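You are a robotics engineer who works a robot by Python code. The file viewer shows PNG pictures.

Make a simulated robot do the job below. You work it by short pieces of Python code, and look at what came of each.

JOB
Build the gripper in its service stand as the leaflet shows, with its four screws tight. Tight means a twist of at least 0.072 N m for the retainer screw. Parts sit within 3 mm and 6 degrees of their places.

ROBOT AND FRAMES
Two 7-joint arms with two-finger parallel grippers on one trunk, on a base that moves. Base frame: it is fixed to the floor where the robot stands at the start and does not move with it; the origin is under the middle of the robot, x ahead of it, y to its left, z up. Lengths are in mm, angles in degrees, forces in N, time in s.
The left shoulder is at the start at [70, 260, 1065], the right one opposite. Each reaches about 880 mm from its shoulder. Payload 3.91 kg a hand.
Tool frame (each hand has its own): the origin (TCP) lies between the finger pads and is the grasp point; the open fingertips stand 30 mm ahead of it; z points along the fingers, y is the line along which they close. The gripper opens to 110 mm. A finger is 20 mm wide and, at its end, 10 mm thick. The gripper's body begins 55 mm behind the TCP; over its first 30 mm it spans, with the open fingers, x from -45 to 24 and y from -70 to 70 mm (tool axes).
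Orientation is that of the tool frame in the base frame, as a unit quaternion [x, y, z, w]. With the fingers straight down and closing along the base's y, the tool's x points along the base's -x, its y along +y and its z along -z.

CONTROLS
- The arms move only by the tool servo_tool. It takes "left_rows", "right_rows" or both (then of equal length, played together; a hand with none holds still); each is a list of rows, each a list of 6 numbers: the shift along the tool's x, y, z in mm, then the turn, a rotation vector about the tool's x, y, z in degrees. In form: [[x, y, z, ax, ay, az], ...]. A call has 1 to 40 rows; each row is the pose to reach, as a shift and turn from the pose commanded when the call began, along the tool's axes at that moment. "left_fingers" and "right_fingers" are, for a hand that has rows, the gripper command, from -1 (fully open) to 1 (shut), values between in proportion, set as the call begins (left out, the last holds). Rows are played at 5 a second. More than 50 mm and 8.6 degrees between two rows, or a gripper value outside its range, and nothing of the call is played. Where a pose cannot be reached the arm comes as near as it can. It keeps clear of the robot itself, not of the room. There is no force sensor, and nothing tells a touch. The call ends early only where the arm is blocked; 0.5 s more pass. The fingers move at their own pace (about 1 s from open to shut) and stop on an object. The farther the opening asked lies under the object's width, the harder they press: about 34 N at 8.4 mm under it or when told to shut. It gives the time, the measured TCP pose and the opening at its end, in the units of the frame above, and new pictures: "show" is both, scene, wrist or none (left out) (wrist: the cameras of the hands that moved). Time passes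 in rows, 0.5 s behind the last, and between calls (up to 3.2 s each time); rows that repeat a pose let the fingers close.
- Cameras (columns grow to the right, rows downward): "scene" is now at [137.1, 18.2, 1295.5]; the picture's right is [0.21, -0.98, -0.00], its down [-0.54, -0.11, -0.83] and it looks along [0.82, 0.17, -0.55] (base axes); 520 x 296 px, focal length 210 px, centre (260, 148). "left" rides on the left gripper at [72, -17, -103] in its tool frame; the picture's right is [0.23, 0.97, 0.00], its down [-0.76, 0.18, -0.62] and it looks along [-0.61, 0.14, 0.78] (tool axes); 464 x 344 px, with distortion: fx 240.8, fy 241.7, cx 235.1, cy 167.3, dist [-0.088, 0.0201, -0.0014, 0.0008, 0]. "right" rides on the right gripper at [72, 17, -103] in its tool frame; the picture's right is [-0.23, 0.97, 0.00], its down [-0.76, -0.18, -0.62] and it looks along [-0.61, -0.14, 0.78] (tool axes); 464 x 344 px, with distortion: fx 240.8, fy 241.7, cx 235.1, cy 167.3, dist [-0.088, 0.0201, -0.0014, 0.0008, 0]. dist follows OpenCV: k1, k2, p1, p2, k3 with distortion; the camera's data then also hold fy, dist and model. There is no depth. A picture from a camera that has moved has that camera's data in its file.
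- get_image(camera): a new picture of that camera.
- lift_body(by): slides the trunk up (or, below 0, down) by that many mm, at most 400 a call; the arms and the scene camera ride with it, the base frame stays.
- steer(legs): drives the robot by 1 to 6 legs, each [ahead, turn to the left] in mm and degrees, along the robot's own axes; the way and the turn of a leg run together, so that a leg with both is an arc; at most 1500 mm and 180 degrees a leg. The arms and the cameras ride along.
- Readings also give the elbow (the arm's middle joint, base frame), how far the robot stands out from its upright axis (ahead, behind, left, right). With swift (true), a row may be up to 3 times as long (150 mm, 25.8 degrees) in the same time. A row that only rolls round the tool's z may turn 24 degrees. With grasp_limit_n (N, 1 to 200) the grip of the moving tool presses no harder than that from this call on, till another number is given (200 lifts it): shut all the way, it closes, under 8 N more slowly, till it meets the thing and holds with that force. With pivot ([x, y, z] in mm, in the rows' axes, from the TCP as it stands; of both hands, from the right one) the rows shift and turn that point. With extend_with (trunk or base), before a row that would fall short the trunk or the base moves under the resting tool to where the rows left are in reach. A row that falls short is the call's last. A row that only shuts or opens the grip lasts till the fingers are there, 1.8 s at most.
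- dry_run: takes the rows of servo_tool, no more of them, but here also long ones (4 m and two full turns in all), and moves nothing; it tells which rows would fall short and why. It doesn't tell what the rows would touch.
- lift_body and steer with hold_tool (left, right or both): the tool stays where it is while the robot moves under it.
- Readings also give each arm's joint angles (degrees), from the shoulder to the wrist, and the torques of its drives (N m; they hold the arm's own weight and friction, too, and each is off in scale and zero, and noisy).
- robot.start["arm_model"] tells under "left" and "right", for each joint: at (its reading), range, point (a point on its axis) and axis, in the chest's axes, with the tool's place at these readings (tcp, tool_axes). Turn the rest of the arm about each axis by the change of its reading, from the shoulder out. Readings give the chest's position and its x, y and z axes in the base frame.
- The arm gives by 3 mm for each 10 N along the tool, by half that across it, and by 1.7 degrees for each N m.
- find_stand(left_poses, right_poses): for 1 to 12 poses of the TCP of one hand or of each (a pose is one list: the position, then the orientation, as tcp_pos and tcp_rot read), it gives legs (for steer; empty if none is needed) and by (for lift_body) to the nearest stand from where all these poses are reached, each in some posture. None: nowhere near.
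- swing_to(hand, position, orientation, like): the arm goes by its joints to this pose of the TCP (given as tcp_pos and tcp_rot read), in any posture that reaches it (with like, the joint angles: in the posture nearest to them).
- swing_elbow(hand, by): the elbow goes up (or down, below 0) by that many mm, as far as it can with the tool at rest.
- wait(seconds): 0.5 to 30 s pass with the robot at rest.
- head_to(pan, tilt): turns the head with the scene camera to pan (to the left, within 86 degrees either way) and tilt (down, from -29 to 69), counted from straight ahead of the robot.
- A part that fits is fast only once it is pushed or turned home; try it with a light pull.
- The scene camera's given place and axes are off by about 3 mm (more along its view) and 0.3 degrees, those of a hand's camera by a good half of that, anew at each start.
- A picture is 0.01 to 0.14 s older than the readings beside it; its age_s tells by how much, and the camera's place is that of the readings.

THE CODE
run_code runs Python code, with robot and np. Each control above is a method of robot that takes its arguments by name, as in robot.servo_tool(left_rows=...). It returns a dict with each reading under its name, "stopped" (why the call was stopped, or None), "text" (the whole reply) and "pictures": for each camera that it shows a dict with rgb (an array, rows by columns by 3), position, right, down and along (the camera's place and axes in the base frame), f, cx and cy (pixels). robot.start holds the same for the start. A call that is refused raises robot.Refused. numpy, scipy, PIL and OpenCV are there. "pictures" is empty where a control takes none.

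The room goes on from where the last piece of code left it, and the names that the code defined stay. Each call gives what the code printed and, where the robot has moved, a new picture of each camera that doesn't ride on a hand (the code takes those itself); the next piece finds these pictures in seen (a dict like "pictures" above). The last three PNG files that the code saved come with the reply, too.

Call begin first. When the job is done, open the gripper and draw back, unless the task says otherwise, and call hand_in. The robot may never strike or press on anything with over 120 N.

Request:
begin()

```text
The code runs in /workdir/runs/start0.
clock: 0.0
left_tcp_pos: [571.3, 272.7, 1033.7]
left_tcp_rot: [0.0, 1.0, 0.0, 0.001]
left_width: 110.2
left_joint angles: [130.7, 23.5, -122.4, 80.6, -83.6, 38.4, 138.4]
left_joint torques: [20.14, -2.26, 4.84, -3.66, -0.09, -0.01, -0.07]
left_elbow: [352.8, 387.3, 1286.5]
right_tcp_pos: [359.6, -528.5, 986.7]
right_tcp_rot: [0.0, 1.0, -0.001, 0.0]
right_width: 109.9
right_joint angles: [-4.0, 127.5, 2.7, 115.7, -69.8, 32.2, 123.9]
right_joint torques: [9.92, 14.7, 4.58, -5.14, -0.04, 0.01, 0.0]
right_elbow: [116.6, -560.8, 1293.9]
trunk travel left (down, up): [-575.0, 365.0]
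robot x, y, heading: [-1.0, 5.0, 0.1]
stands out: [625.0, 284.0, 470.0, 641.0]
chest position: [1.1, -0.4, 1065.2]
chest axes: [[1.0, 0.0, -0.0001], [0.0, 1.0, 0.0001], [0.0001, -0.0001, 1.0]]
head pan, tilt: [11.9, 33.5]
at 0 s; pictures: scene
```

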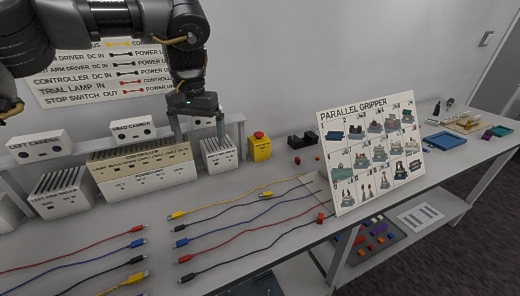

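```python
import json
from PIL import Image
s=robot.start
for k,v in s.items():
    if k not in('pictures','text'): print(k, v)
print(s['text'])
def save(p,name,scale=1):
    im=Image.fromarray(p['rgb'])
    if scale!=1: im=im.resize((int(im.width*scale),int(im.height*scale)),Image.LANCZOS)
    im.save(name)
r=robot.head_to(pan=-30,tilt=30)
save(r['pictures']['scene'],'a.png',2.5)
print({k:v for k,v in r['pictures']['scene'].items() if k!='rgb'})
```

```text
stopped None
clock 0.0
left_tcp_pos [571.3, 272.7, 1033.7]
left_tcp_rot [0.0, 1.0, 0.0, 0.001]
left_width 110.2
left_joint angles [130.7, 23.5, -122.4, 80.6, -83.6, 38.4, 138.4]
left_joint torques [20.14, -2.26, 4.84, -3.66, -0.09, -0.01, -0.07]
left_elbow [352.8, 387.3, 1286.5]
right_tcp_pos [359.6, -528.5, 986.7]
right_tcp_rot [0.0, 1.0, -0.001, 0.0]
right_width 109.9
right_joint angles [-4.0, 127.5, 2.7, 115.7, -69.8, 32.2, 123.9]
right_joint torques [9.92, 14.7, 4.58, -5.14, -0.04, 0.01, 0.0]
right_elbow [116.6, -560.8, 1293.9]
trunk travel left (down, up) [-575.0, 365.0]
robot x, y, heading [-1.0, 5.0, 0.1]
stands out [625.0, 284.0, 470.0, 641.0]
chest position [1.1, -0.4, 1065.2]
chest axes [[1.0, 0.0, -0.0001], [0.0, 1.0, 0.0001], [0.0001, -0.0001, 1.0]]
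head pan, tilt [11.9, 33.5]
arm_model {'left': {'at': [130.71, 23.5, -122.45, 80.58, -83.65, 38.38, 138.44], 'range': [[-66.0, 170.0], [-23.0, 147.0], [-147.0, 147.0], [2.0, 144.0], [-84.0, 84.0], [-115.0, 115.0], [-172.0, 172.0]], 'point': [[69.8, 187.9, 0.1], [69.8, 260.3, 0.1], [148.7, 305.5, 68.0], [351.6, 387.2, 220.6], [534.7, 241.3, 219.8], [570.8, 273.2, 159.0], [570.8, 273.2, 104.0]], 'axis': [[0.0, -1.0, 0.0001], [-0.6523, 0.0001, 0.7579], [-0.6951, -0.3988, -0.5982], [0.3884, 0.4919, -0.7792], [-0.5866, -0.5201, -0.6207], [-0.6634, 0.7483, -0.0002], [0.0, 0.0002, 1.0]], 'slides': [False, False, False, False, False, False, False], 'tcp': [570.8, 273.2, -31.0], 'tool_axes': [[-1.0, 0.0001, 0.0], [0.0001, 1.0, -0.0002], [0.0, -0.0002, -1.0]]}, 'right': {'at': [-4.02, 127.47, 2.71, 115.71, -69.77, 32.18, 123.88], 'range': [[-66.0, 170.0], [-23.0, 147.0], [-147.0, 147.0], [2.0, 144.0], [-84.0, 84.0], [-115.0, 115.0], [-172.0, 172.0]], 'point': [[69.8, -187.7, 0.1], [69.8, -260.0, 0.1], [74.7, -350.1, 69.0], [116.9, -559.4, 228.8], [336.2, -495.3, 177.4], [359.2, -529.6, 111.8], [359.2, -529.6, 56.8]], 'axis': [[0.0, -1.0, 0.0001], [-0.9975, 0.0, 0.07], [0.0426, -0.7936, 0.607], [0.0083, 0.6078, 0.794], [0.4718, -0.7025, 0.5328], [0.8302, 0.5575, 0.0001], [0.0002, -0.0002, -1.0]], 'slides': [False, False, False, False, False, False, False], 'tcp': [359.3, -529.6, -78.2], 'tool_axes': [[-1.0, -0.0001, -0.0002], [-0.0001, 1.0, -0.0002], [0.0002, -0.0002, -1.0]]}}
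clock: 0.0
left_tcp_pos: [571.3, 272.7, 1033.7]
left_tcp_rot: [0.0, 1.0, 0.0, 0.001]
left_width: 110.2
left_joint angles: [130.7, 23.5, -122.4, 80.6, -83.6, 38.4, 138.4]
left_joint torques: [20.14, -2.26, 4.84, -3.66, -0.09, -0.01, -0.07]
left_elbow: [352.8, 387.3, 1286.5]
right_tcp_pos: [359.6, -528.5, 986.7]
right_tcp_rot: [0.0, 1.0, -0.001, 0.0]
right_width: 109.9
right_joint angles: [-4.0, 127.5, 2.7, 115.7, -69.8, 32.2, 123.9]
right_joint torques: [9.92, 14.7, 4.58, -5.14, -0.04, 0.01, 0.0]
right_elbow: [116.6, -560.8, 1293.9]
trunk travel left (down, up): [-575.0, 365.0]
robot x, y, heading: [-1.0, 5.0, 0.1]
stands out: [625.0, 284.0, 470.0, 641.0]
chest position: [1.1, -0.4, 1065.2]
chest axes: [[1.0, 0.0, -0.0001], [0.0, 1.0, 0.0001], [0.0001, -0.0001, 1.0]]
head pan, tilt: [11.9, 33.5]
{'position': array([ 128.5,  -45.4, 1301. ]), 'right': array([-0.501 , -0.8655,  0.    ]), 'down': array([-0.4326,  0.2505, -0.8661]), 'along': array([ 0.7496, -0.4339, -0.4999]), 'f': 209.5, 'cx': 260.0, 'cy': 148.0, 'age_s': 0.119}
at 1 s; pictures: scene, a.png
```

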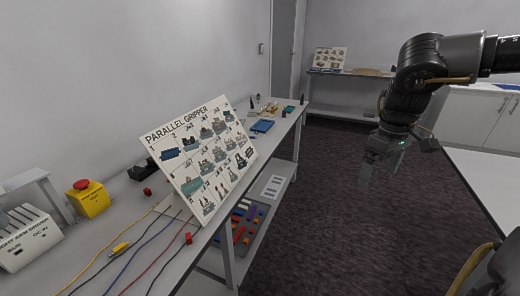

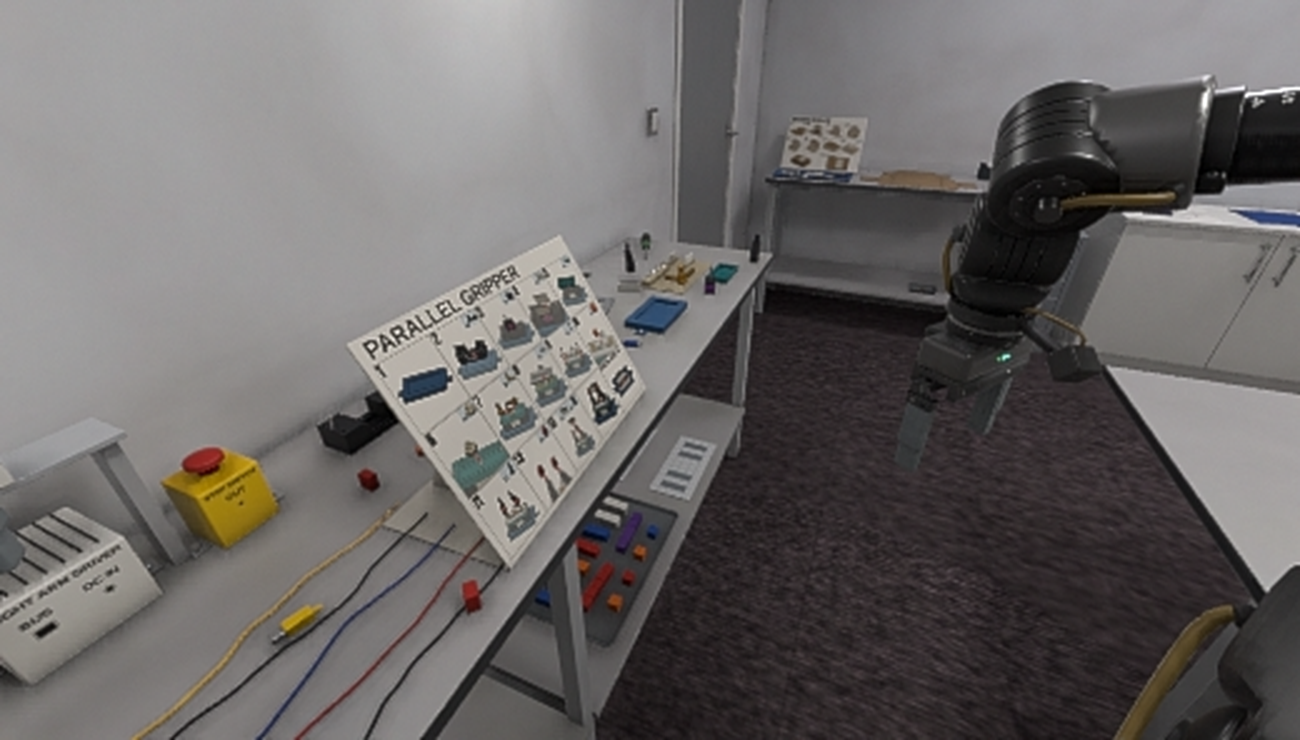

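```python
pics=[]
for pan,tilt in [(80,35),(35,35),(-10,35),(-50,35),(-86,35),(0,69)]:
    r=robot.head_to(pan=pan,tilt=tilt)
    pics.append(r['pictures']['scene'])
def mosaic(ps,name,cols=2,scale=1.5):
    ims=[p['rgb'] for p in ps]
    h,w=ims[0].shape[:2]
    rows=(len(ims)+cols-1)//cols
    M=np.zeros((rows*h,cols*w,3),np.uint8)
    for i,im in enumerate(ims):
        M[(i//cols)*h:(i//cols+1)*h,(i%cols)*w:(i%cols+1)*w]=im
    im=Image.fromarray(M); im=im.resize((int(im.width*scale),int(im.height*scale)),Image.LANCZOS); im.save(name)
mosaic(pics,'a.png',2,1.5)
for p in pics: print({k:v for k,v in p.items() if k!='rgb'})
```

```text
{'position': array([  65.4,   86.7, 1293.3]), 'right': array([ 9.849e-01, -1.730e-01, -2.000e-04]), 'down': array([-0.0992, -0.5641, -0.8197]), 'along': array([ 0.1417,  0.8074, -0.5728]), 'f': 209.5, 'cx': 260.0, 'cy': 148.0, 'age_s': 0.121}
{'position': array([ 122.3,   50.4, 1293.3]), 'right': array([ 5.738e-01, -8.190e-01, -2.000e-04]), 'down': array([-0.4693, -0.3286, -0.8196]), 'along': array([ 0.6712,  0.4704, -0.5729]), 'f': 209.5, 'cx': 260.0, 'cy': 148.0, 'age_s': 0.101}
{'position': array([ 137. ,  -15.3, 1293.3]), 'right': array([-1.724e-01, -9.850e-01, -1.000e-04]), 'down': array([-0.5644,  0.0989, -0.8196]), 'along': array([ 0.8073, -0.1413, -0.573 ]), 'f': 209.5, 'cx': 260.0, 'cy': 148.0, 'age_s': 0.114}
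{'position': array([ 106.8,  -67.6, 1293.3]), 'right': array([-0.7657, -0.6432,  0.    ]), 'down': array([-0.3685,  0.4387, -0.8196]), 'along': array([ 0.5271, -0.6276, -0.573 ]), 'f': 209.5, 'cx': 260.0, 'cy': 148.0, 'age_s': 0.11}
{'position': array([  56.6,  -88. , 1293.3]), 'right': array([-9.974e-01, -7.240e-02,  1.000e-04]), 'down': array([-0.0416,  0.5714, -0.8196]), 'along': array([ 0.0593, -0.8175, -0.5729]), 'f': 209.5, 'cx': 260.0, 'cy': 148.0, 'age_s': 0.123}
{'position': array([ 1.0610e+02, -1.0000e-01,  1.2495e+03]), 'right': array([-4.e-04, -1.e+00, -1.e-04]), 'down': array([-9.323e-01,  4.000e-04, -3.618e-01]), 'along': array([ 0.3618,  0.    , -0.9323]), 'f': 209.5, 'cx': 260.0, 'cy': 148.0, 'age_s': 0.114}
at 12 s; pictures: scene, a.png
```

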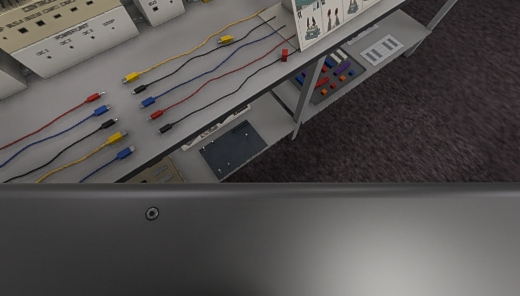

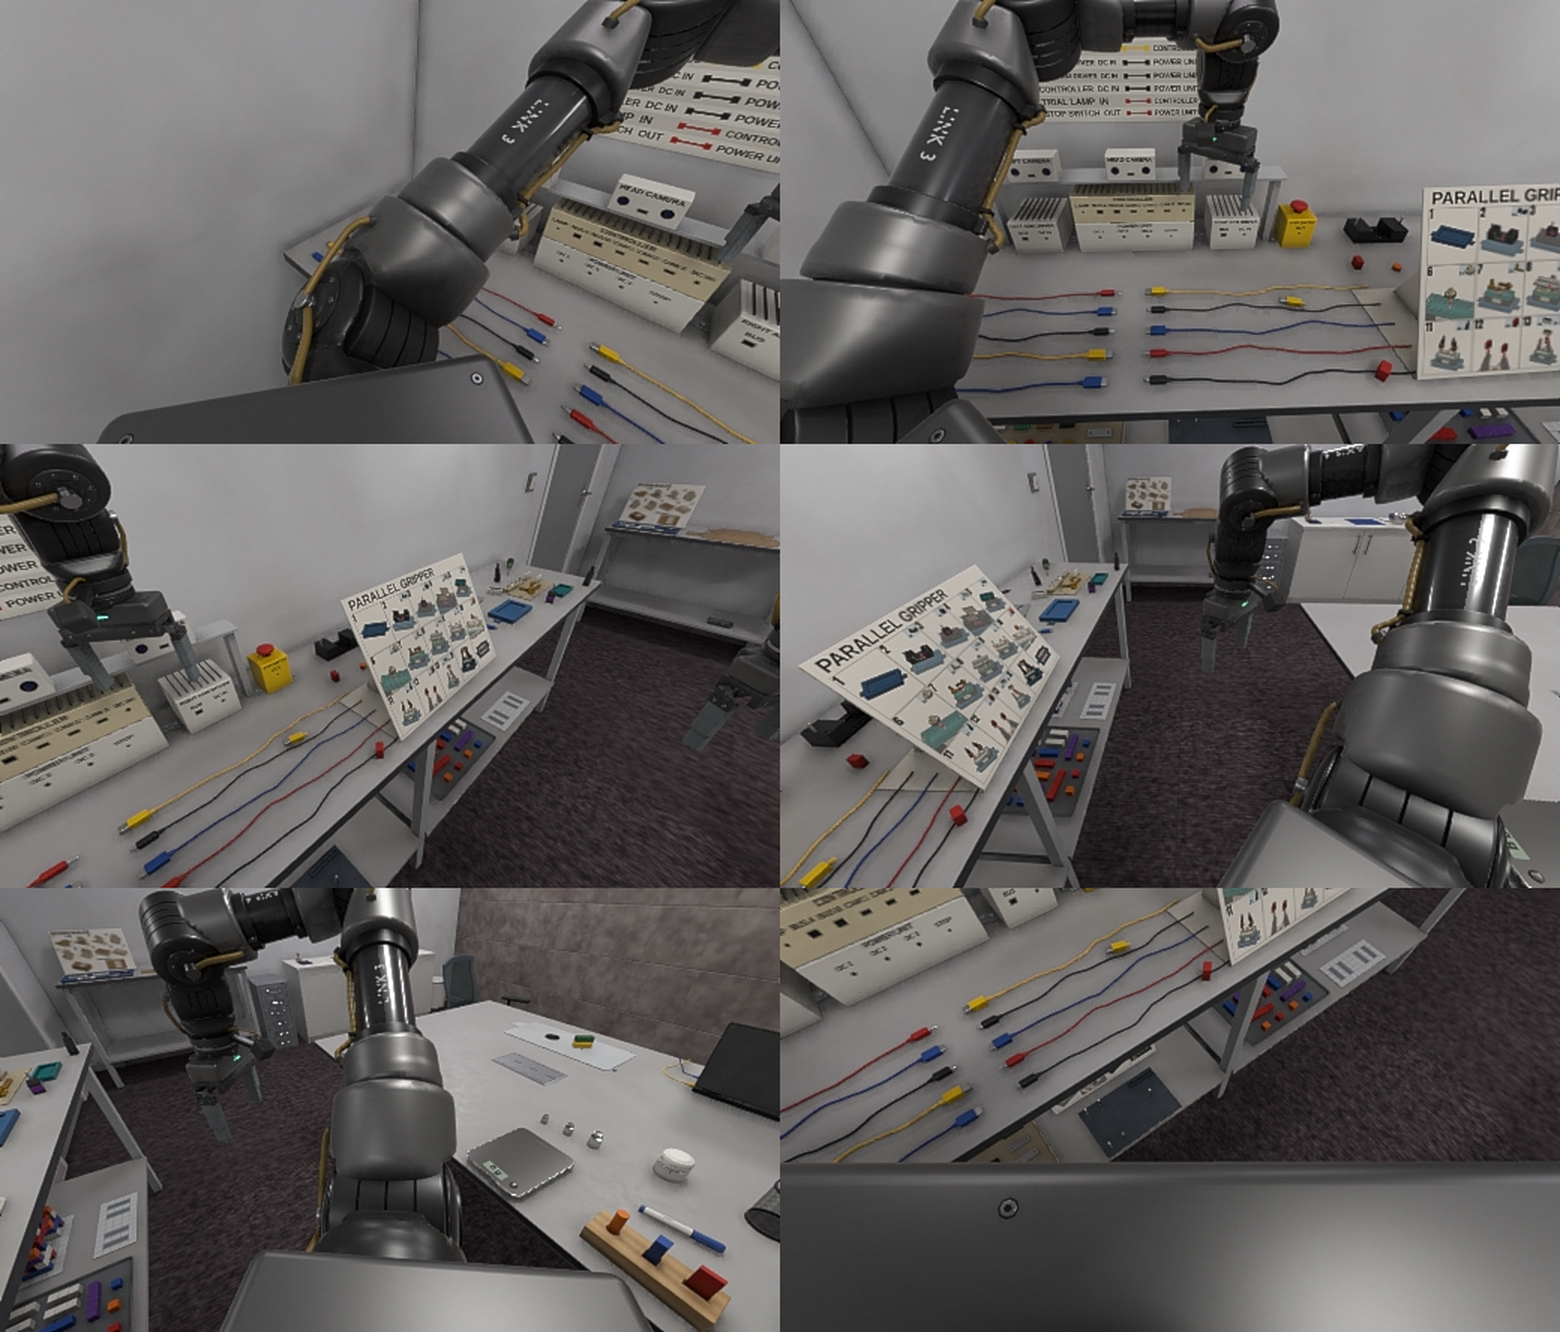

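```python
import cv2, time
from scipy.spatial.transform import Rotation as Rot
np.set_printoptions(precision=2,suppress=True,linewidth=150)
rl=robot.get_image(camera='left'); rr=robot.get_image(camera='right')
print(rl.keys())
pl=rl['pictures']['left']; pr=rr['pictures']['right']
print({k:v for k,v in pl.items() if k!='rgb'})
mosaic([pl,pr],'a.png',2,1.7)
```

```text
dict_keys(['stopped', 'text', 'taken', 'pictures'])
{'position': array([ 498.2,  255.3, 1135.5]), 'right': array([-0.23,  0.97, -0.  ]), 'down': array([0.76, 0.18, 0.62]), 'along': array([ 0.61,  0.14, -0.78]), 'f': 240.8, 'cx': 235.1, 'cy': 167.3, 'fy': 241.7, 'dist': array([-0.09,  0.02, -0.  ,  0.  ,  0.  ]), 'model': 'radial', 'age_s': 0.126}
at 12 s; pictures: a.png
```

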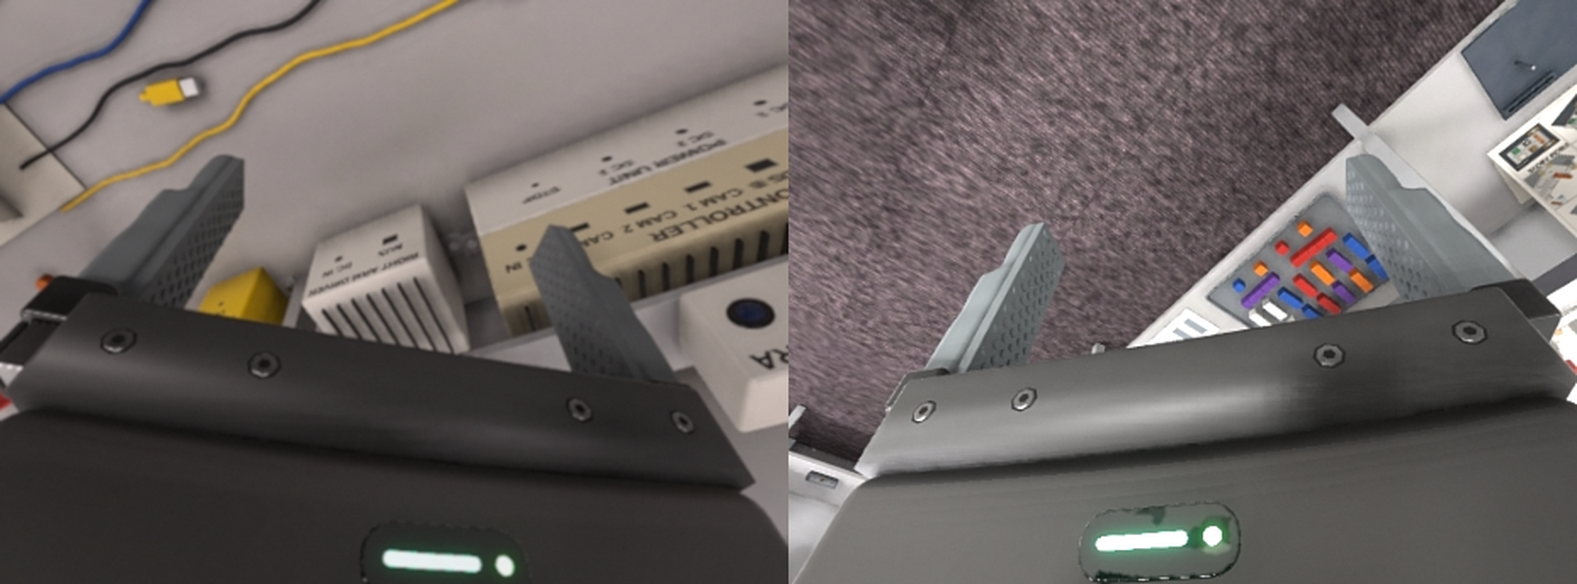

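```python
DIST=np.array([-0.088,0.0201,-0.0014,0.0008,0])
def camR(p):
    M=np.array([p['right'],p['down'],p['along']],float).T
    u,_,vt=np.linalg.svd(M); return u@vt
def Kof(p):
    return np.array([[p['f'],0,p['cx']],[0,p.get('fy',p['f']),p['cy']],[0,0,1.]])
def ray(p,u,v):
    if 'dist' in p:
        xy=cv2.undistortPoints(np.array([[[u,v]]],float),Kof(p),np.array(p['dist'],float))[0,0]
    else: xy=[(u-p['cx'])/p['f'],(v-p['cy'])/p['f']]
    d=camR(p)@np.array([xy[0],xy[1],1]); return np.array(p['position'],float),d/np.linalg.norm(d)
def proj(p,X):
    X=np.atleast_2d(np.array(X,float)); Xc=(X-p['position'])@camR(p)
    d=np.array(p['dist'],float) if 'dist' in p else np.zeros(5)
    uv,_=cv2.projectPoints(Xc.reshape(-1,1,3),np.zeros(3),np.zeros(3),Kof(p),d)
    return uv.reshape(-1,2)
def onz(p,u,v,z):
    o,d=ray(p,u,v); return o+d*(z-o[2])/d[2]
def tri(obs):
    A=np.zeros((3,3)); b=np.zeros(3); rs=[]
    for p,u,v in obs:
        o,d=ray(p,u,v); M=np.eye(3)-np.outer(d,d); A+=M; b+=M@o; rs.append((o,M))
    X=np.linalg.solve(A,b)
    return X,[round(float(np.linalg.norm(M@(X-o))),2) for o,M in rs]
print(tri([(pl,100,54),(pics[1],342,201)]))
print(tri([(pl,100,54),(pics[2],295/1.5,(739-444)/1.5)]))
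print(pl['dist'].tolist(), pl['right'].tolist())
```

```text
(array([612.39,  93.54, 799.52]), [1.52, 1.52])
(array([607.88,  98.75, 802.99]), [2.71, 2.71])
[-0.088, 0.0201, -0.0014, 0.0008, 0.0] [-0.2268, 0.9739, -0.0008]
at 12 s; pictures: none, as the robot has not moved
```

```python
ZB=795
# bench front edge
print('edge',onz(pics[1],(985-780)/1.5,411/1.5,ZB),onz(pics[1],519,398/1.5,ZB), onz(pics[2],603/1.5,(580-444)/1.5,ZB))
print('leaflet bottom',onz(pics[2],398/1.5,(739-444)/1.5,ZB),onz(pics[2],496/1.5,(656-444)/1.5,ZB))
print('blue',onz(pics[2],510/1.5,(612-444)/1.5,ZB),'teal',onz(pics[2],560/1.5,(590-444)/1.5,ZB))
print('table edge',onz(pics[4],455/1.5,(1160-888)/1.5,750),onz(pics[4],625/1.5,(1325-888)/1.5,750),onz(pics[4],318/1.5,(1037-888)/1.5,750))
def topview(ps,z,x0,x1,y0,y1,res=2.0):
    # rows: x descending, cols: y descending
    xs=np.arange(x1,x0,-res); ys=np.arange(y1,y0,-res)
    X,Y=np.meshgrid(xs,ys,indexing='ij')
    P=np.stack([X,Y,np.full_like(X,z)],-1).reshape(-1,3)
    out=np.zeros((len(xs),len(ys),3),np.uint8)
    for p in ps:
        Xc=(P-p['position'])@camR(p)
        ok=Xc[:,2]>1
        u=(Xc[:,0]/Xc[:,2]*p['f']+p['cx']).reshape(X.shape).astype(np.float32); v=(Xc[:,1]/Xc[:,2]*p['f']+p['cy']).reshape(X.shape).astype(np.float32)
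        m=ok.reshape(X.shape)&(u>0)&(u<p['rgb'].shape[1]-1)&(v>0)&(v<p['rgb'].shape[0]-1)
        im=cv2.remap(p['rgb'],u,v,cv2.INTER_CUBIC)
        out[m]=im[m]
    return out
Image.fromarray(topview([pics[0],pics[1],pics[4],pics[3],pics[2]],ZB,-1000,2000,-2500,1000,3)).save('a.png')
```

```text
edge [146.21 403.37 795.  ] [ 661.9  -300.15  795.  ] [ 1344.13 -1209.72   795.  ]
leaflet bottom [ 575.53 -108.89  795.  ] [ 835.88 -449.59  795.  ]
blue [1103.69 -631.45  795.  ] teal [1267.67 -943.29  795.  ]
table edge [ -62.08 -660.85  750.  ] [-286.09 -318.39  750.  ] [  479.08 -1413.99   750.  ]
at 12 s; pictures: a.png
```

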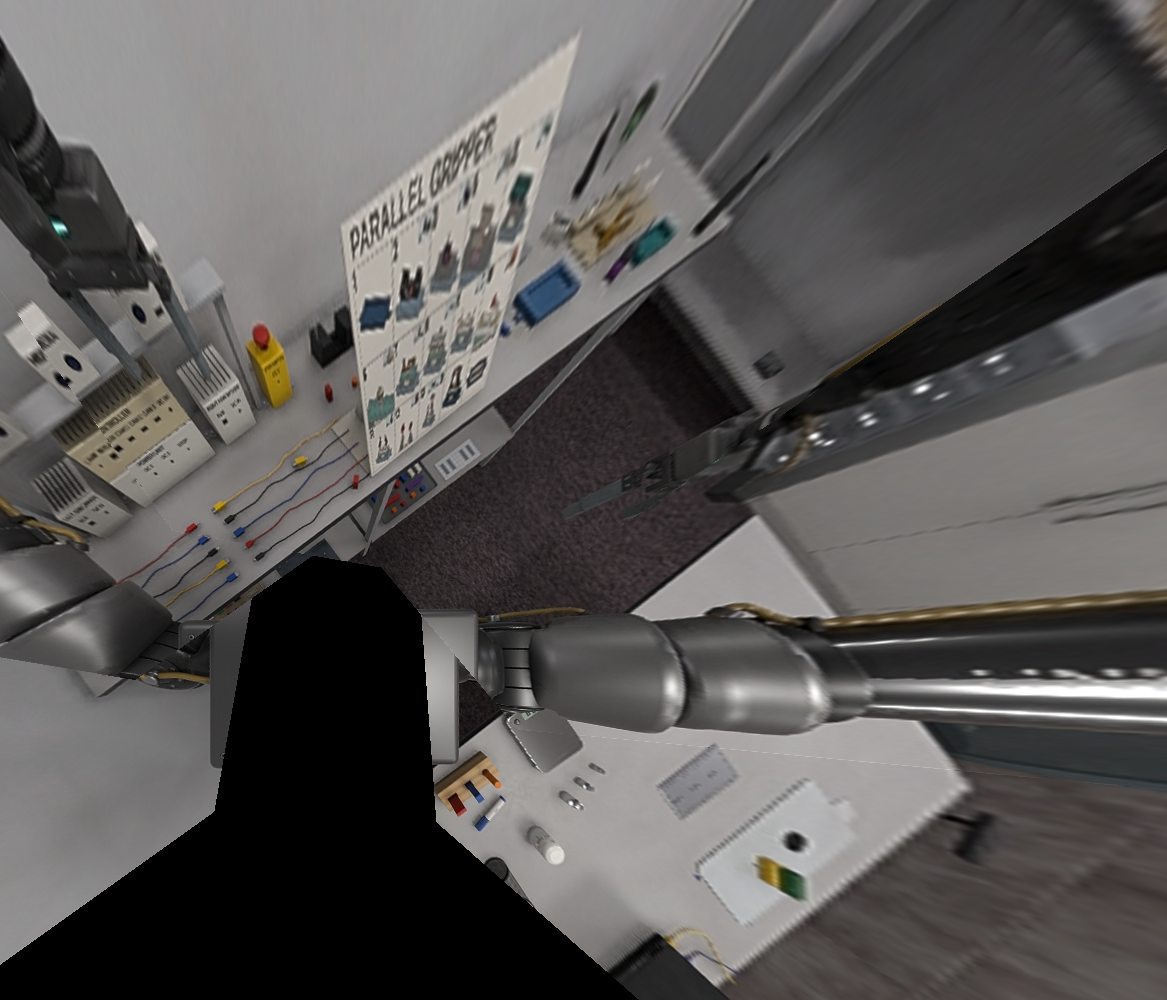

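```python
th=np.radians(36.3)
N=np.array([np.cos(th),np.sin(th),0]); A=np.array([np.sin(th),-np.cos(th),0]); Z=np.array([0,0,1.])
def b2w(a,n,z): return a*A+n*N+z*Z
def w2b(X): X=np.array(X); return np.stack([X@A,X@N,X@Z],-1)
def onplane(p,u,v,P0,nn):
    o,d=ray(p,u,v); return o+d*((P0-o)@nn)/(d@nn)
BL=onz(pics[2],398/1.5,(739-444)/1.5,ZB); BR=onz(pics[2],496/1.5,(656-444)/1.5,ZB)
TL=onplane(pics[2],342/1.5,(598-444)/1.5,BL,A); TR=onplane(pics[2],464/1.5,(553-444)/1.5,BR,A)
print(w2b([BL,BR,TL,TR]))
ST={}
def upd(r):
    for k,v in r.items():
        if k not in('pictures','text'): ST[k]=v
    return r
upd(robot.wait(seconds=0.5))
def pose(h): return np.array(ST[h+'_tcp_pos'],float), Rot.from_quat(ST[h+'_tcp_rot']).as_matrix()
CMD={h:pose(h) for h in('left','right')}
def sync(h=None):
    for k in ([h] if h else ['left','right']): CMD[k]=pose(k)
def rowof(P0,R0,P,R):
    return list(R0.T@(P-P0))+list(np.degrees(Rot.from_matrix(R0.T@R).as_rotvec()))
def interp(P0,R0,P,R,step=40,astep=7):
    rv=Rot.from_matrix(R0.T@R).as_rotvec()
    n=max(1,int(np.ceil(max(np.linalg.norm(P-P0)/step,np.degrees(np.linalg.norm(rv))/astep))))
    return [(P0+(P-P0)*i/n,R0@Rot.from_rotvec(rv*i/n).as_matrix()) for i in range(1,n+1)]
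def play(h,poses,fingers=None,**kw):
    r=None
    for i in range(0,len(poses),40):
        ch=poses[i:i+40]; P0,R0=CMD[h]
        rows=[[float(x) for x in rowof(P0,R0,P,R)] for P,R in ch]
        a={h+'_rows':rows}
        if fingers is not None: a[h+'_fingers']=float(fingers)
        a.update(kw)
        r=upd(robot.servo_tool(**a))
        CMD[h]=ch[-1]
        if r['stopped']:
            print('STOPPED',r['stopped']); print(r['text'][:600]); sync(h); break
    return r
def err(h):
    P,R=pose(h); Pc,Rc=CMD[h]
    return P-Pc, np.degrees(Rot.from_matrix(R@Rc.T).as_rotvec())
def move(h,P=None,R=None,step=40,astep=7,fingers=None,**kw):
    P0,R0=CMD[h]
    P=P0 if P is None else np.array(P,float); R=R0 if R is None else R
    return play(h,interp(P0,R0,P,R,step,astep),fingers,**kw)
def dry(h,P,R):
    P0,R0=CMD[h]
    rows=[[float(x) for x in rowof(P0,R0,p,r)] for p,r in interp(P0,R0,np.array(P,float),R,60,12)]
    return robot.dry_run(**{h+'_rows':rows})['text']
def pic(c): return robot.get_image(camera=c)['pictures'][c]
def Rzx(z,x):
    z=np.array(z,float); z/=np.linalg.norm(z); x=np.array(x,float); x-=z*(x@z); x/=np.linalg.norm(x)
    return np.array([x,np.cross(z,x),z]).T
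CAMP={'left':np.array([72,-17,-103.]),'right':np.array([72,17,-103.])}
print(ST)
```

```text
[[ 428.48  399.37  795.  ]
 [ 857.18  407.5   795.  ]
 [ 428.48  545.45 1063.04]
 [ 857.18  557.37 1058.04]]
{'stopped': None, 'clock': 12.2, 'left_tcp_pos': [571.3, 272.6, 1033.7], 'left_tcp_rot': [0.0, 1.0, 0.0, 0.001], 'left_width': 110.2, 'left_joint angles': [130.7, 23.5, -122.4, 80.6, -83.6, 38.4, 138.4], 'left_joint torques': [20.09, -2.3, 4.91, -3.61, -0.09, 0.01, -0.06], 'left_elbow': [352.8, 387.3, 1286.5], 'right_tcp_pos': [359.6, -528.5, 986.7], 'right_tcp_rot': [0.0, 1.0, -0.001, 0.0], 'right_width': 109.9, 'right_joint angles': [-4.0, 127.5, 2.7, 115.7, -69.8, 32.2, 123.9], 'right_joint torques': [9.65, 15.03, 5.43, -5.3, -0.04, -0.12, 0.06], 'right_elbow': [116.6, -560.8, 1293.9], 'trunk travel left (down, up)': [-575.0, 365.0], 'robot x, y, heading': [-1.0, 5.0, 0.1], 'stands out': [625.0, 284.0, 470.0, 641.0], 'chest position': [1.1, -0.4, 1065.2], 'chest axes': [[1.0, 0.0, -0.0001], [0.0, 1.0, 0.0001], [0.0001, -0.0001, 1.0]], 'head pan, tilt': [0.0, 68.8]}
at 12 s; pictures: scene
```

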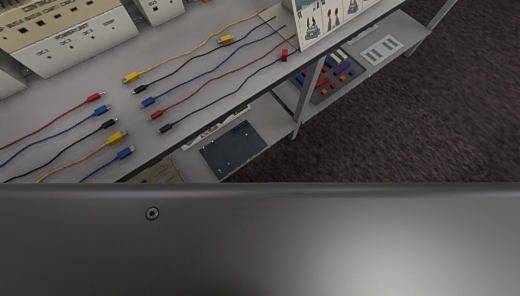

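```python
def camTool(h):
    P,R=pose(h); p=pic(h)
    return R.T@(p['position']-P), R.T@camR(p)
CT={h:camTool(h) for h in('left','right')}
print(CT)
def look(h,target,vdir,D,imgdown,row=100):
    cp,cR=CT[h]
    d=np.array([0,(row-167.3)/241.7,1.]); d/=np.linalg.norm(d)
    e1=np.array([1.,0,0]); Bc=np.array([e1,np.cross(d,e1),d]).T
    v=np.array(vdir,float); v/=np.linalg.norm(v); dn=np.array(imgdown,float); dn-=v*(dn@v); dn/=np.linalg.norm(dn)
    Bw=np.array([np.cross(dn,v),dn,v]).T
    Rc=Bw@Bc.T; R=Rc@cR.T
    return np.array(target)-v*D-R@cp, R
LO=b2w(428.5,402,795); LU=A.copy(); LV=b2w(0,0.485,0.875); LN=b2w(0,-0.875,0.485)
P,R=look('right',LO+215*LU+150*LV,-LN,330,LV)
print(w2b(P),R)
print(dry('right',P,R))
```

```text
{'left': (array([  72.9 ,  -17.3 , -101.95]), array([[ 0.23, -0.76, -0.6 ],
       [ 0.97,  0.18,  0.14],
       [ 0.  , -0.62,  0.78]])), 'right': (array([  72.5 ,   14.59, -104.23]), array([[-0.23, -0.76, -0.61],
       [ 0.97, -0.18, -0.14],
       [-0.  , -0.62,  0.78]]))}
[ 641.65  308.57 1049.67] [[-0.48 -0.72  0.5 ]
 [-0.64  0.68  0.36]
 [-0.6  -0.14 -0.79]]
every row is in reach
at 12 s; pictures: scene
```

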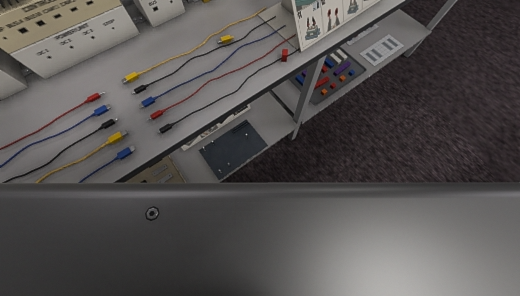

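```python
move('right',P,R); print(err('right'))
robot.wait(seconds=0.5)
p1=pic('right')
def saver(p,name,scale=3,rot=True,box=None):
    im=p['rgb']
    if box: im=im[box[1]:box[3],box[0]:box[2]]
    if rot: im=im[::-1,::-1]
    im=Image.fromarray(np.ascontiguousarray(im)); im.resize((int(im.width*scale),int(im.height*scale)),Image.LANCZOS).save(name)
saver(p1,'a.png',3,rot=False)
def rect(p,O,U,V,u0,u1,v0,v1,res):
    us=np.arange(u0,u1,res); vs=np.arange(v1,v0,-res)
    UU,VV=np.meshgrid(us,vs)
    X=O+UU[...,None]*U+VV[...,None]*V
    uv=proj(p,X.reshape(-1,3)).reshape(*UU.shape,2).astype(np.float32)
    return cv2.remap(p['rgb'],uv[...,0],uv[...,1],cv2.INTER_CUBIC)
Image.fromarray(rect(p1,LO,LU,LV,-20,450,-20,320,0.33)).save('b.png')
```

```text
(array([ 0.05,  0.75, -0.07]), array([-0.22,  0.49, -0.08]))
at 15 s; pictures: scene, a.png, b.png
```

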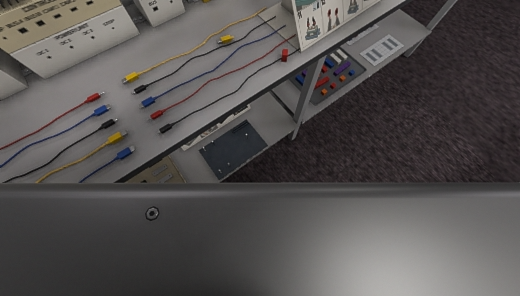

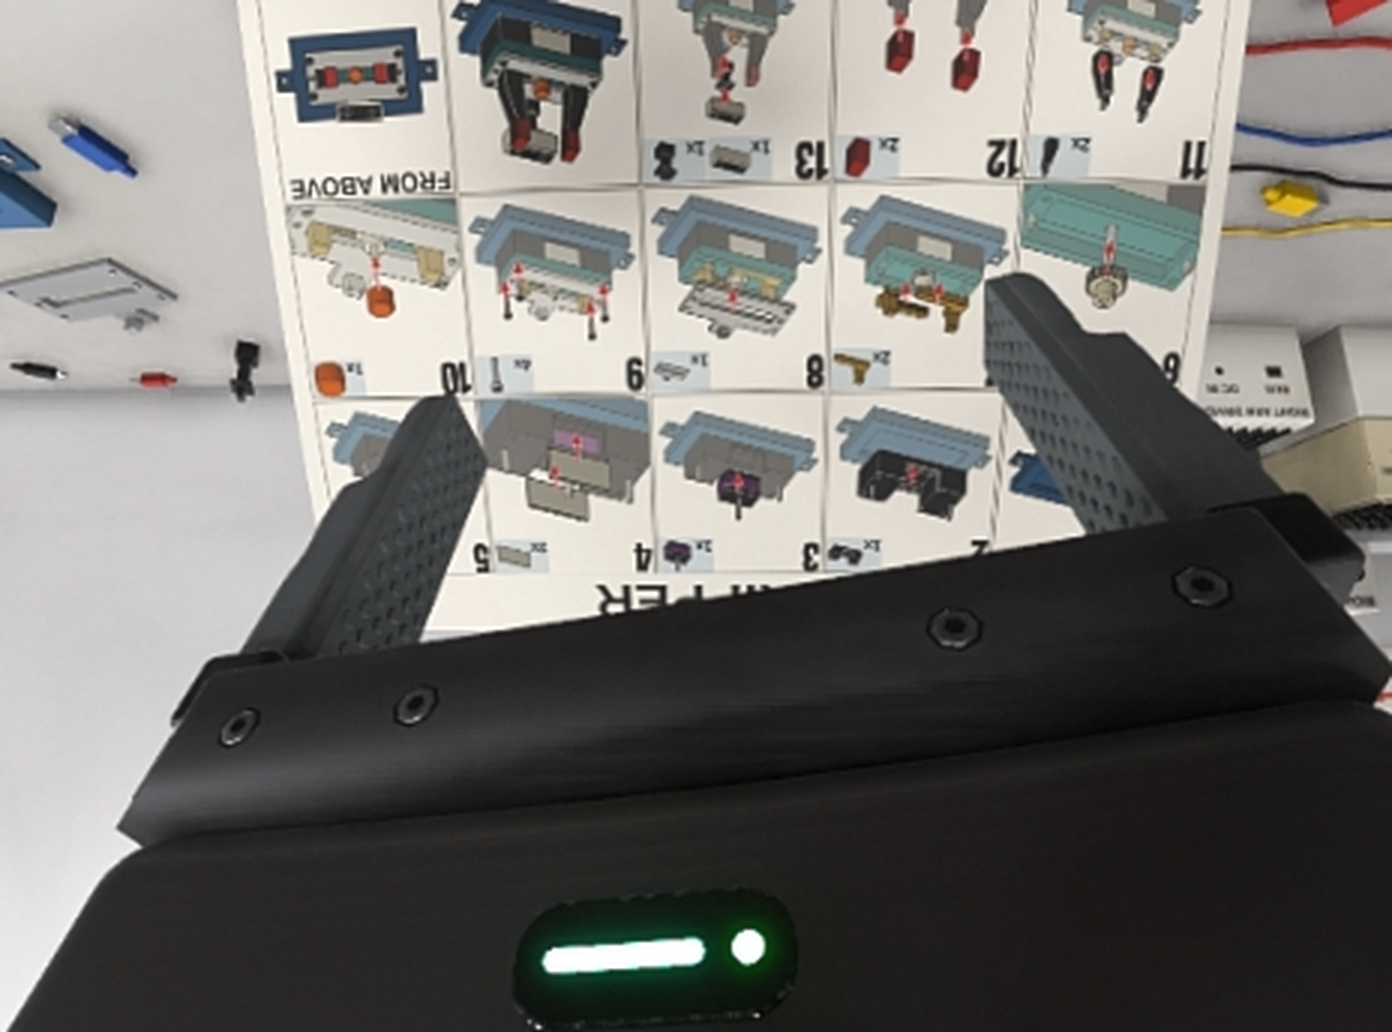

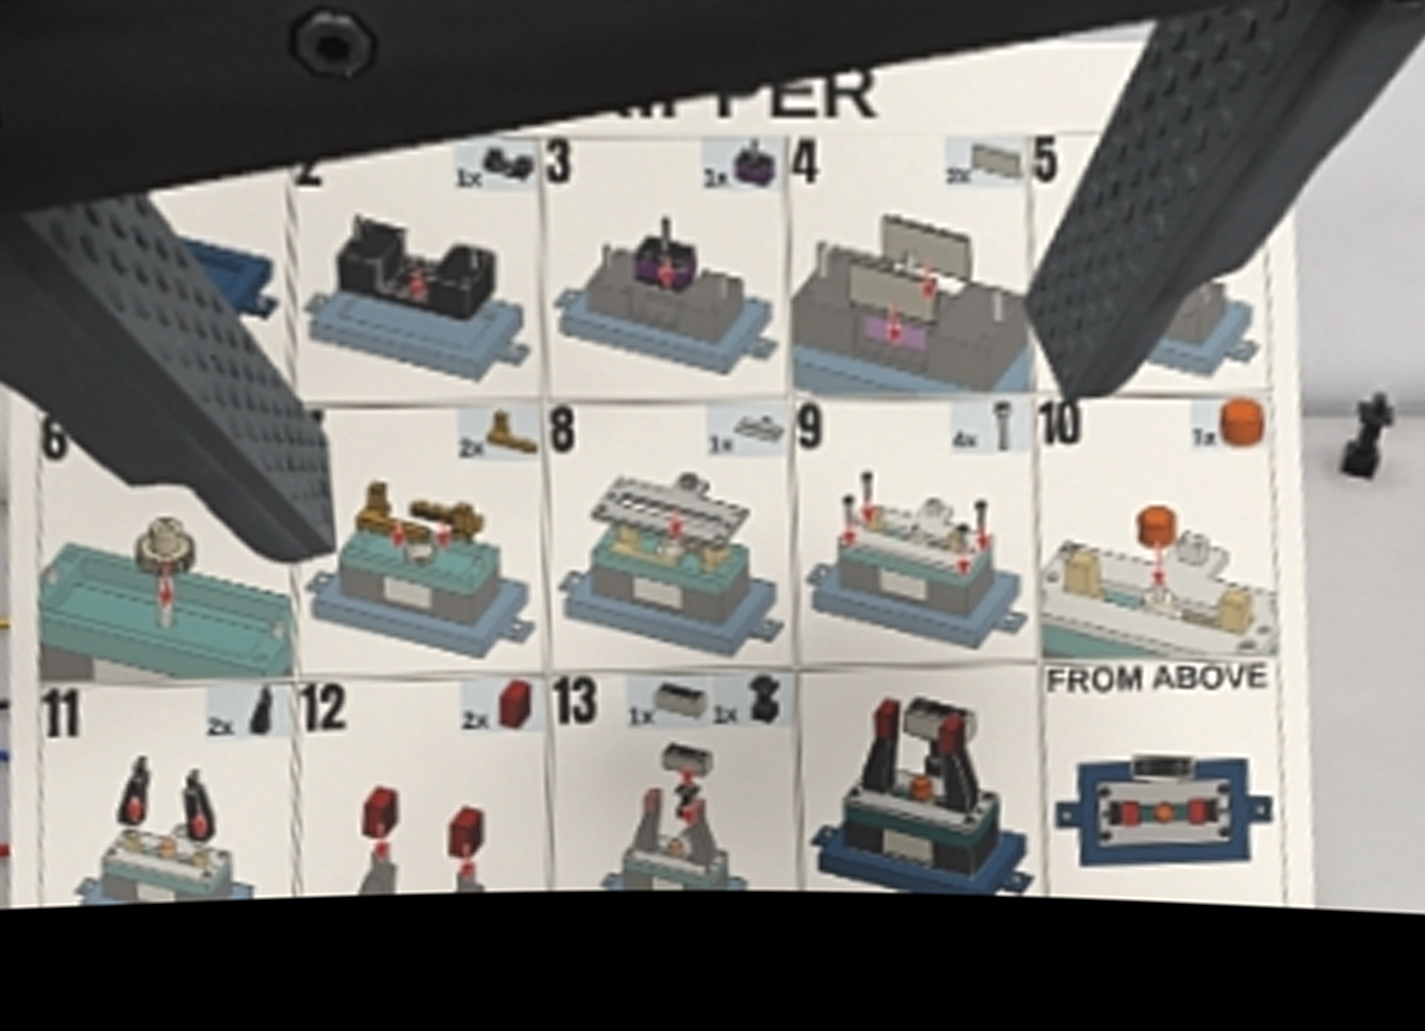

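```python
LP={}
order=[(1,2),(1,1),(1,0),(0,0),(0,1),(0,2),(0,3),(0,4),(1,4),(1,3),(2,4),(2,3),(2,2),(2,1),(2,0)]
def pc(rw,c): return -8+82*(c+0.5), 275-89*(rw+0.5)
for rw,c in order[:2]:
    u,v=pc(rw,c)
    P,R=look('right',LO+u*LU+v*LV,-LN,215,LV,row=85)
    move('right',P,R); robot.wait(seconds=0.5)
    LP[(rw,c)]=pic('right')
a=rect(LP[(1,2)],LO,LU,LV,50,280,80,220,0.3); b=rect(LP[(1,1)],LO,LU,LV,50,280,80,220,0.3)
Image.fromarray(np.vstack([a,b])).save('a.png')
```

```text
at 18 s; pictures: scene, a.png
```

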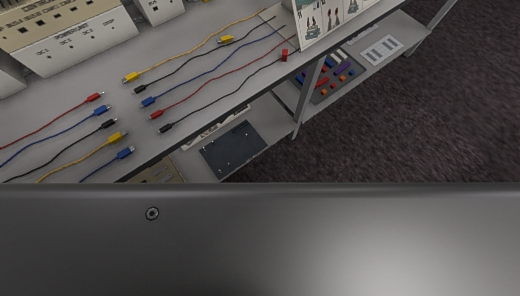

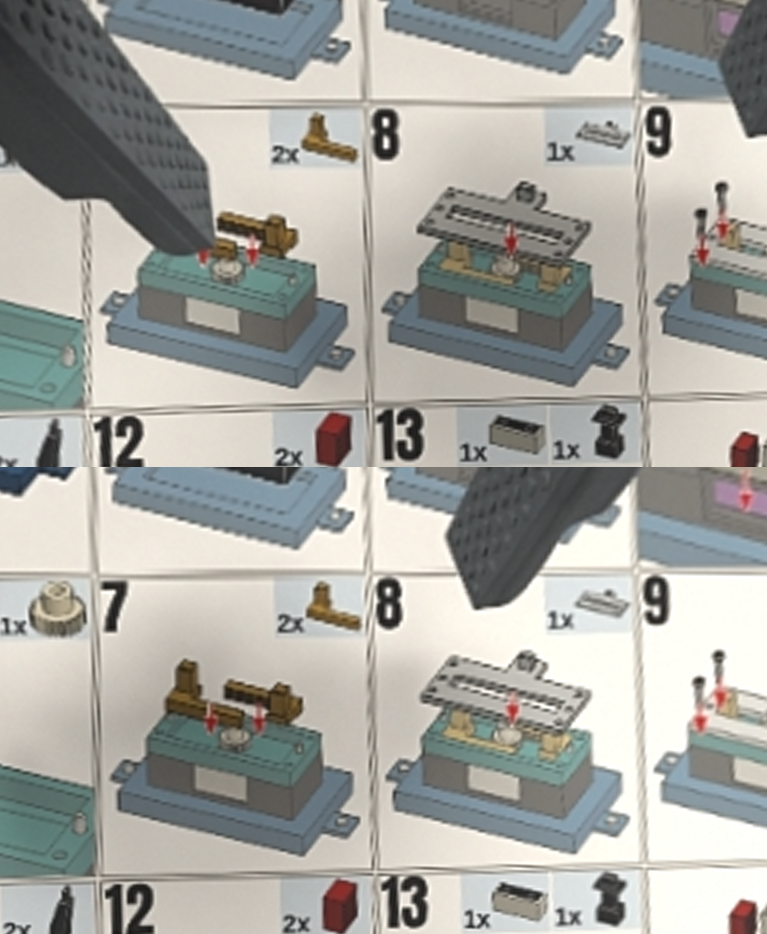

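```python
LP={}
order=[(1,1),(1,0),(0,0),(0,1),(0,2),(0,3),(0,4),(1,4),(1,3),(1,2),(2,0),(2,1),(2,2),(2,3),(2,4)]
for rw,c in order:
    u,v=pc(rw,c); LP[(rw,c)]=[]
    for du,dv in [(0,0),(3.3,1.2),(1.5,4.1),(-2.1,2.6),(-1,-2.3)]:
        P,R=look('right',LO+(u+du)*LU+(v+dv+4)*LV,-LN,182,LV,row=85)
        r=move('right',P,R)
        if r['stopped']: raise SystemExit
        LP[(rw,c)].append(pic('right'))
def fuse(ps,O,U,V,u0,u1,v0,v1,res,sharp=1.0,sig=None):
    ims=[rect(p,O,U,V,u0,u1,v0,v1,res).astype(np.float32) for p in ps]
    g0=cv2.cvtColor(ims[0],cv2.COLOR_RGB2GRAY); out=[ims[0]]
    for im in ims[1:]:
        W=np.eye(2,3,dtype=np.float32)
        try:
            _,W=cv2.findTransformECC(g0,cv2.cvtColor(im,cv2.COLOR_RGB2GRAY),W,cv2.MOTION_AFFINE,(3,60,1e-5),None,5)
            out.append(cv2.warpAffine(im,W,im.shape[1::-1],flags=cv2.INTER_CUBIC|cv2.WARP_INVERSE_MAP,borderMode=cv2.BORDER_REPLICATE))
        except Exception as e: pass
    m=np.mean(out,0); b=cv2.GaussianBlur(m,(0,0),sig or 0.6/res)
    return np.clip(m+sharp*(m-b),0,255).astype(np.uint8)
PAN={}
for k in LP:
    u,v=pc(*k); PAN[k]=fuse(LP[k],LO,LU,LV,u-45,u+49,v-50,v+50,0.15,0.8)
Image.fromarray(np.vstack([np.hstack([PAN[(0,0)],PAN[(0,1)]]),np.hstack([PAN[(0,2)],PAN[(0,3)]])])).save('a.png')
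Image.fromarray(np.vstack([np.hstack([PAN[(0,4)],PAN[(1,0)]]),np.hstack([PAN[(1,1)],PAN[(1,2)]])])).save('b.png')
Image.fromarray(np.vstack([np.hstack([PAN[(1,3)],PAN[(1,4)]]),np.hstack([PAN[(2,0)],PAN[(2,1)]])])).save('c.png')
```

```text
at 71 s; pictures: scene, a.png, b.png, c.png
```

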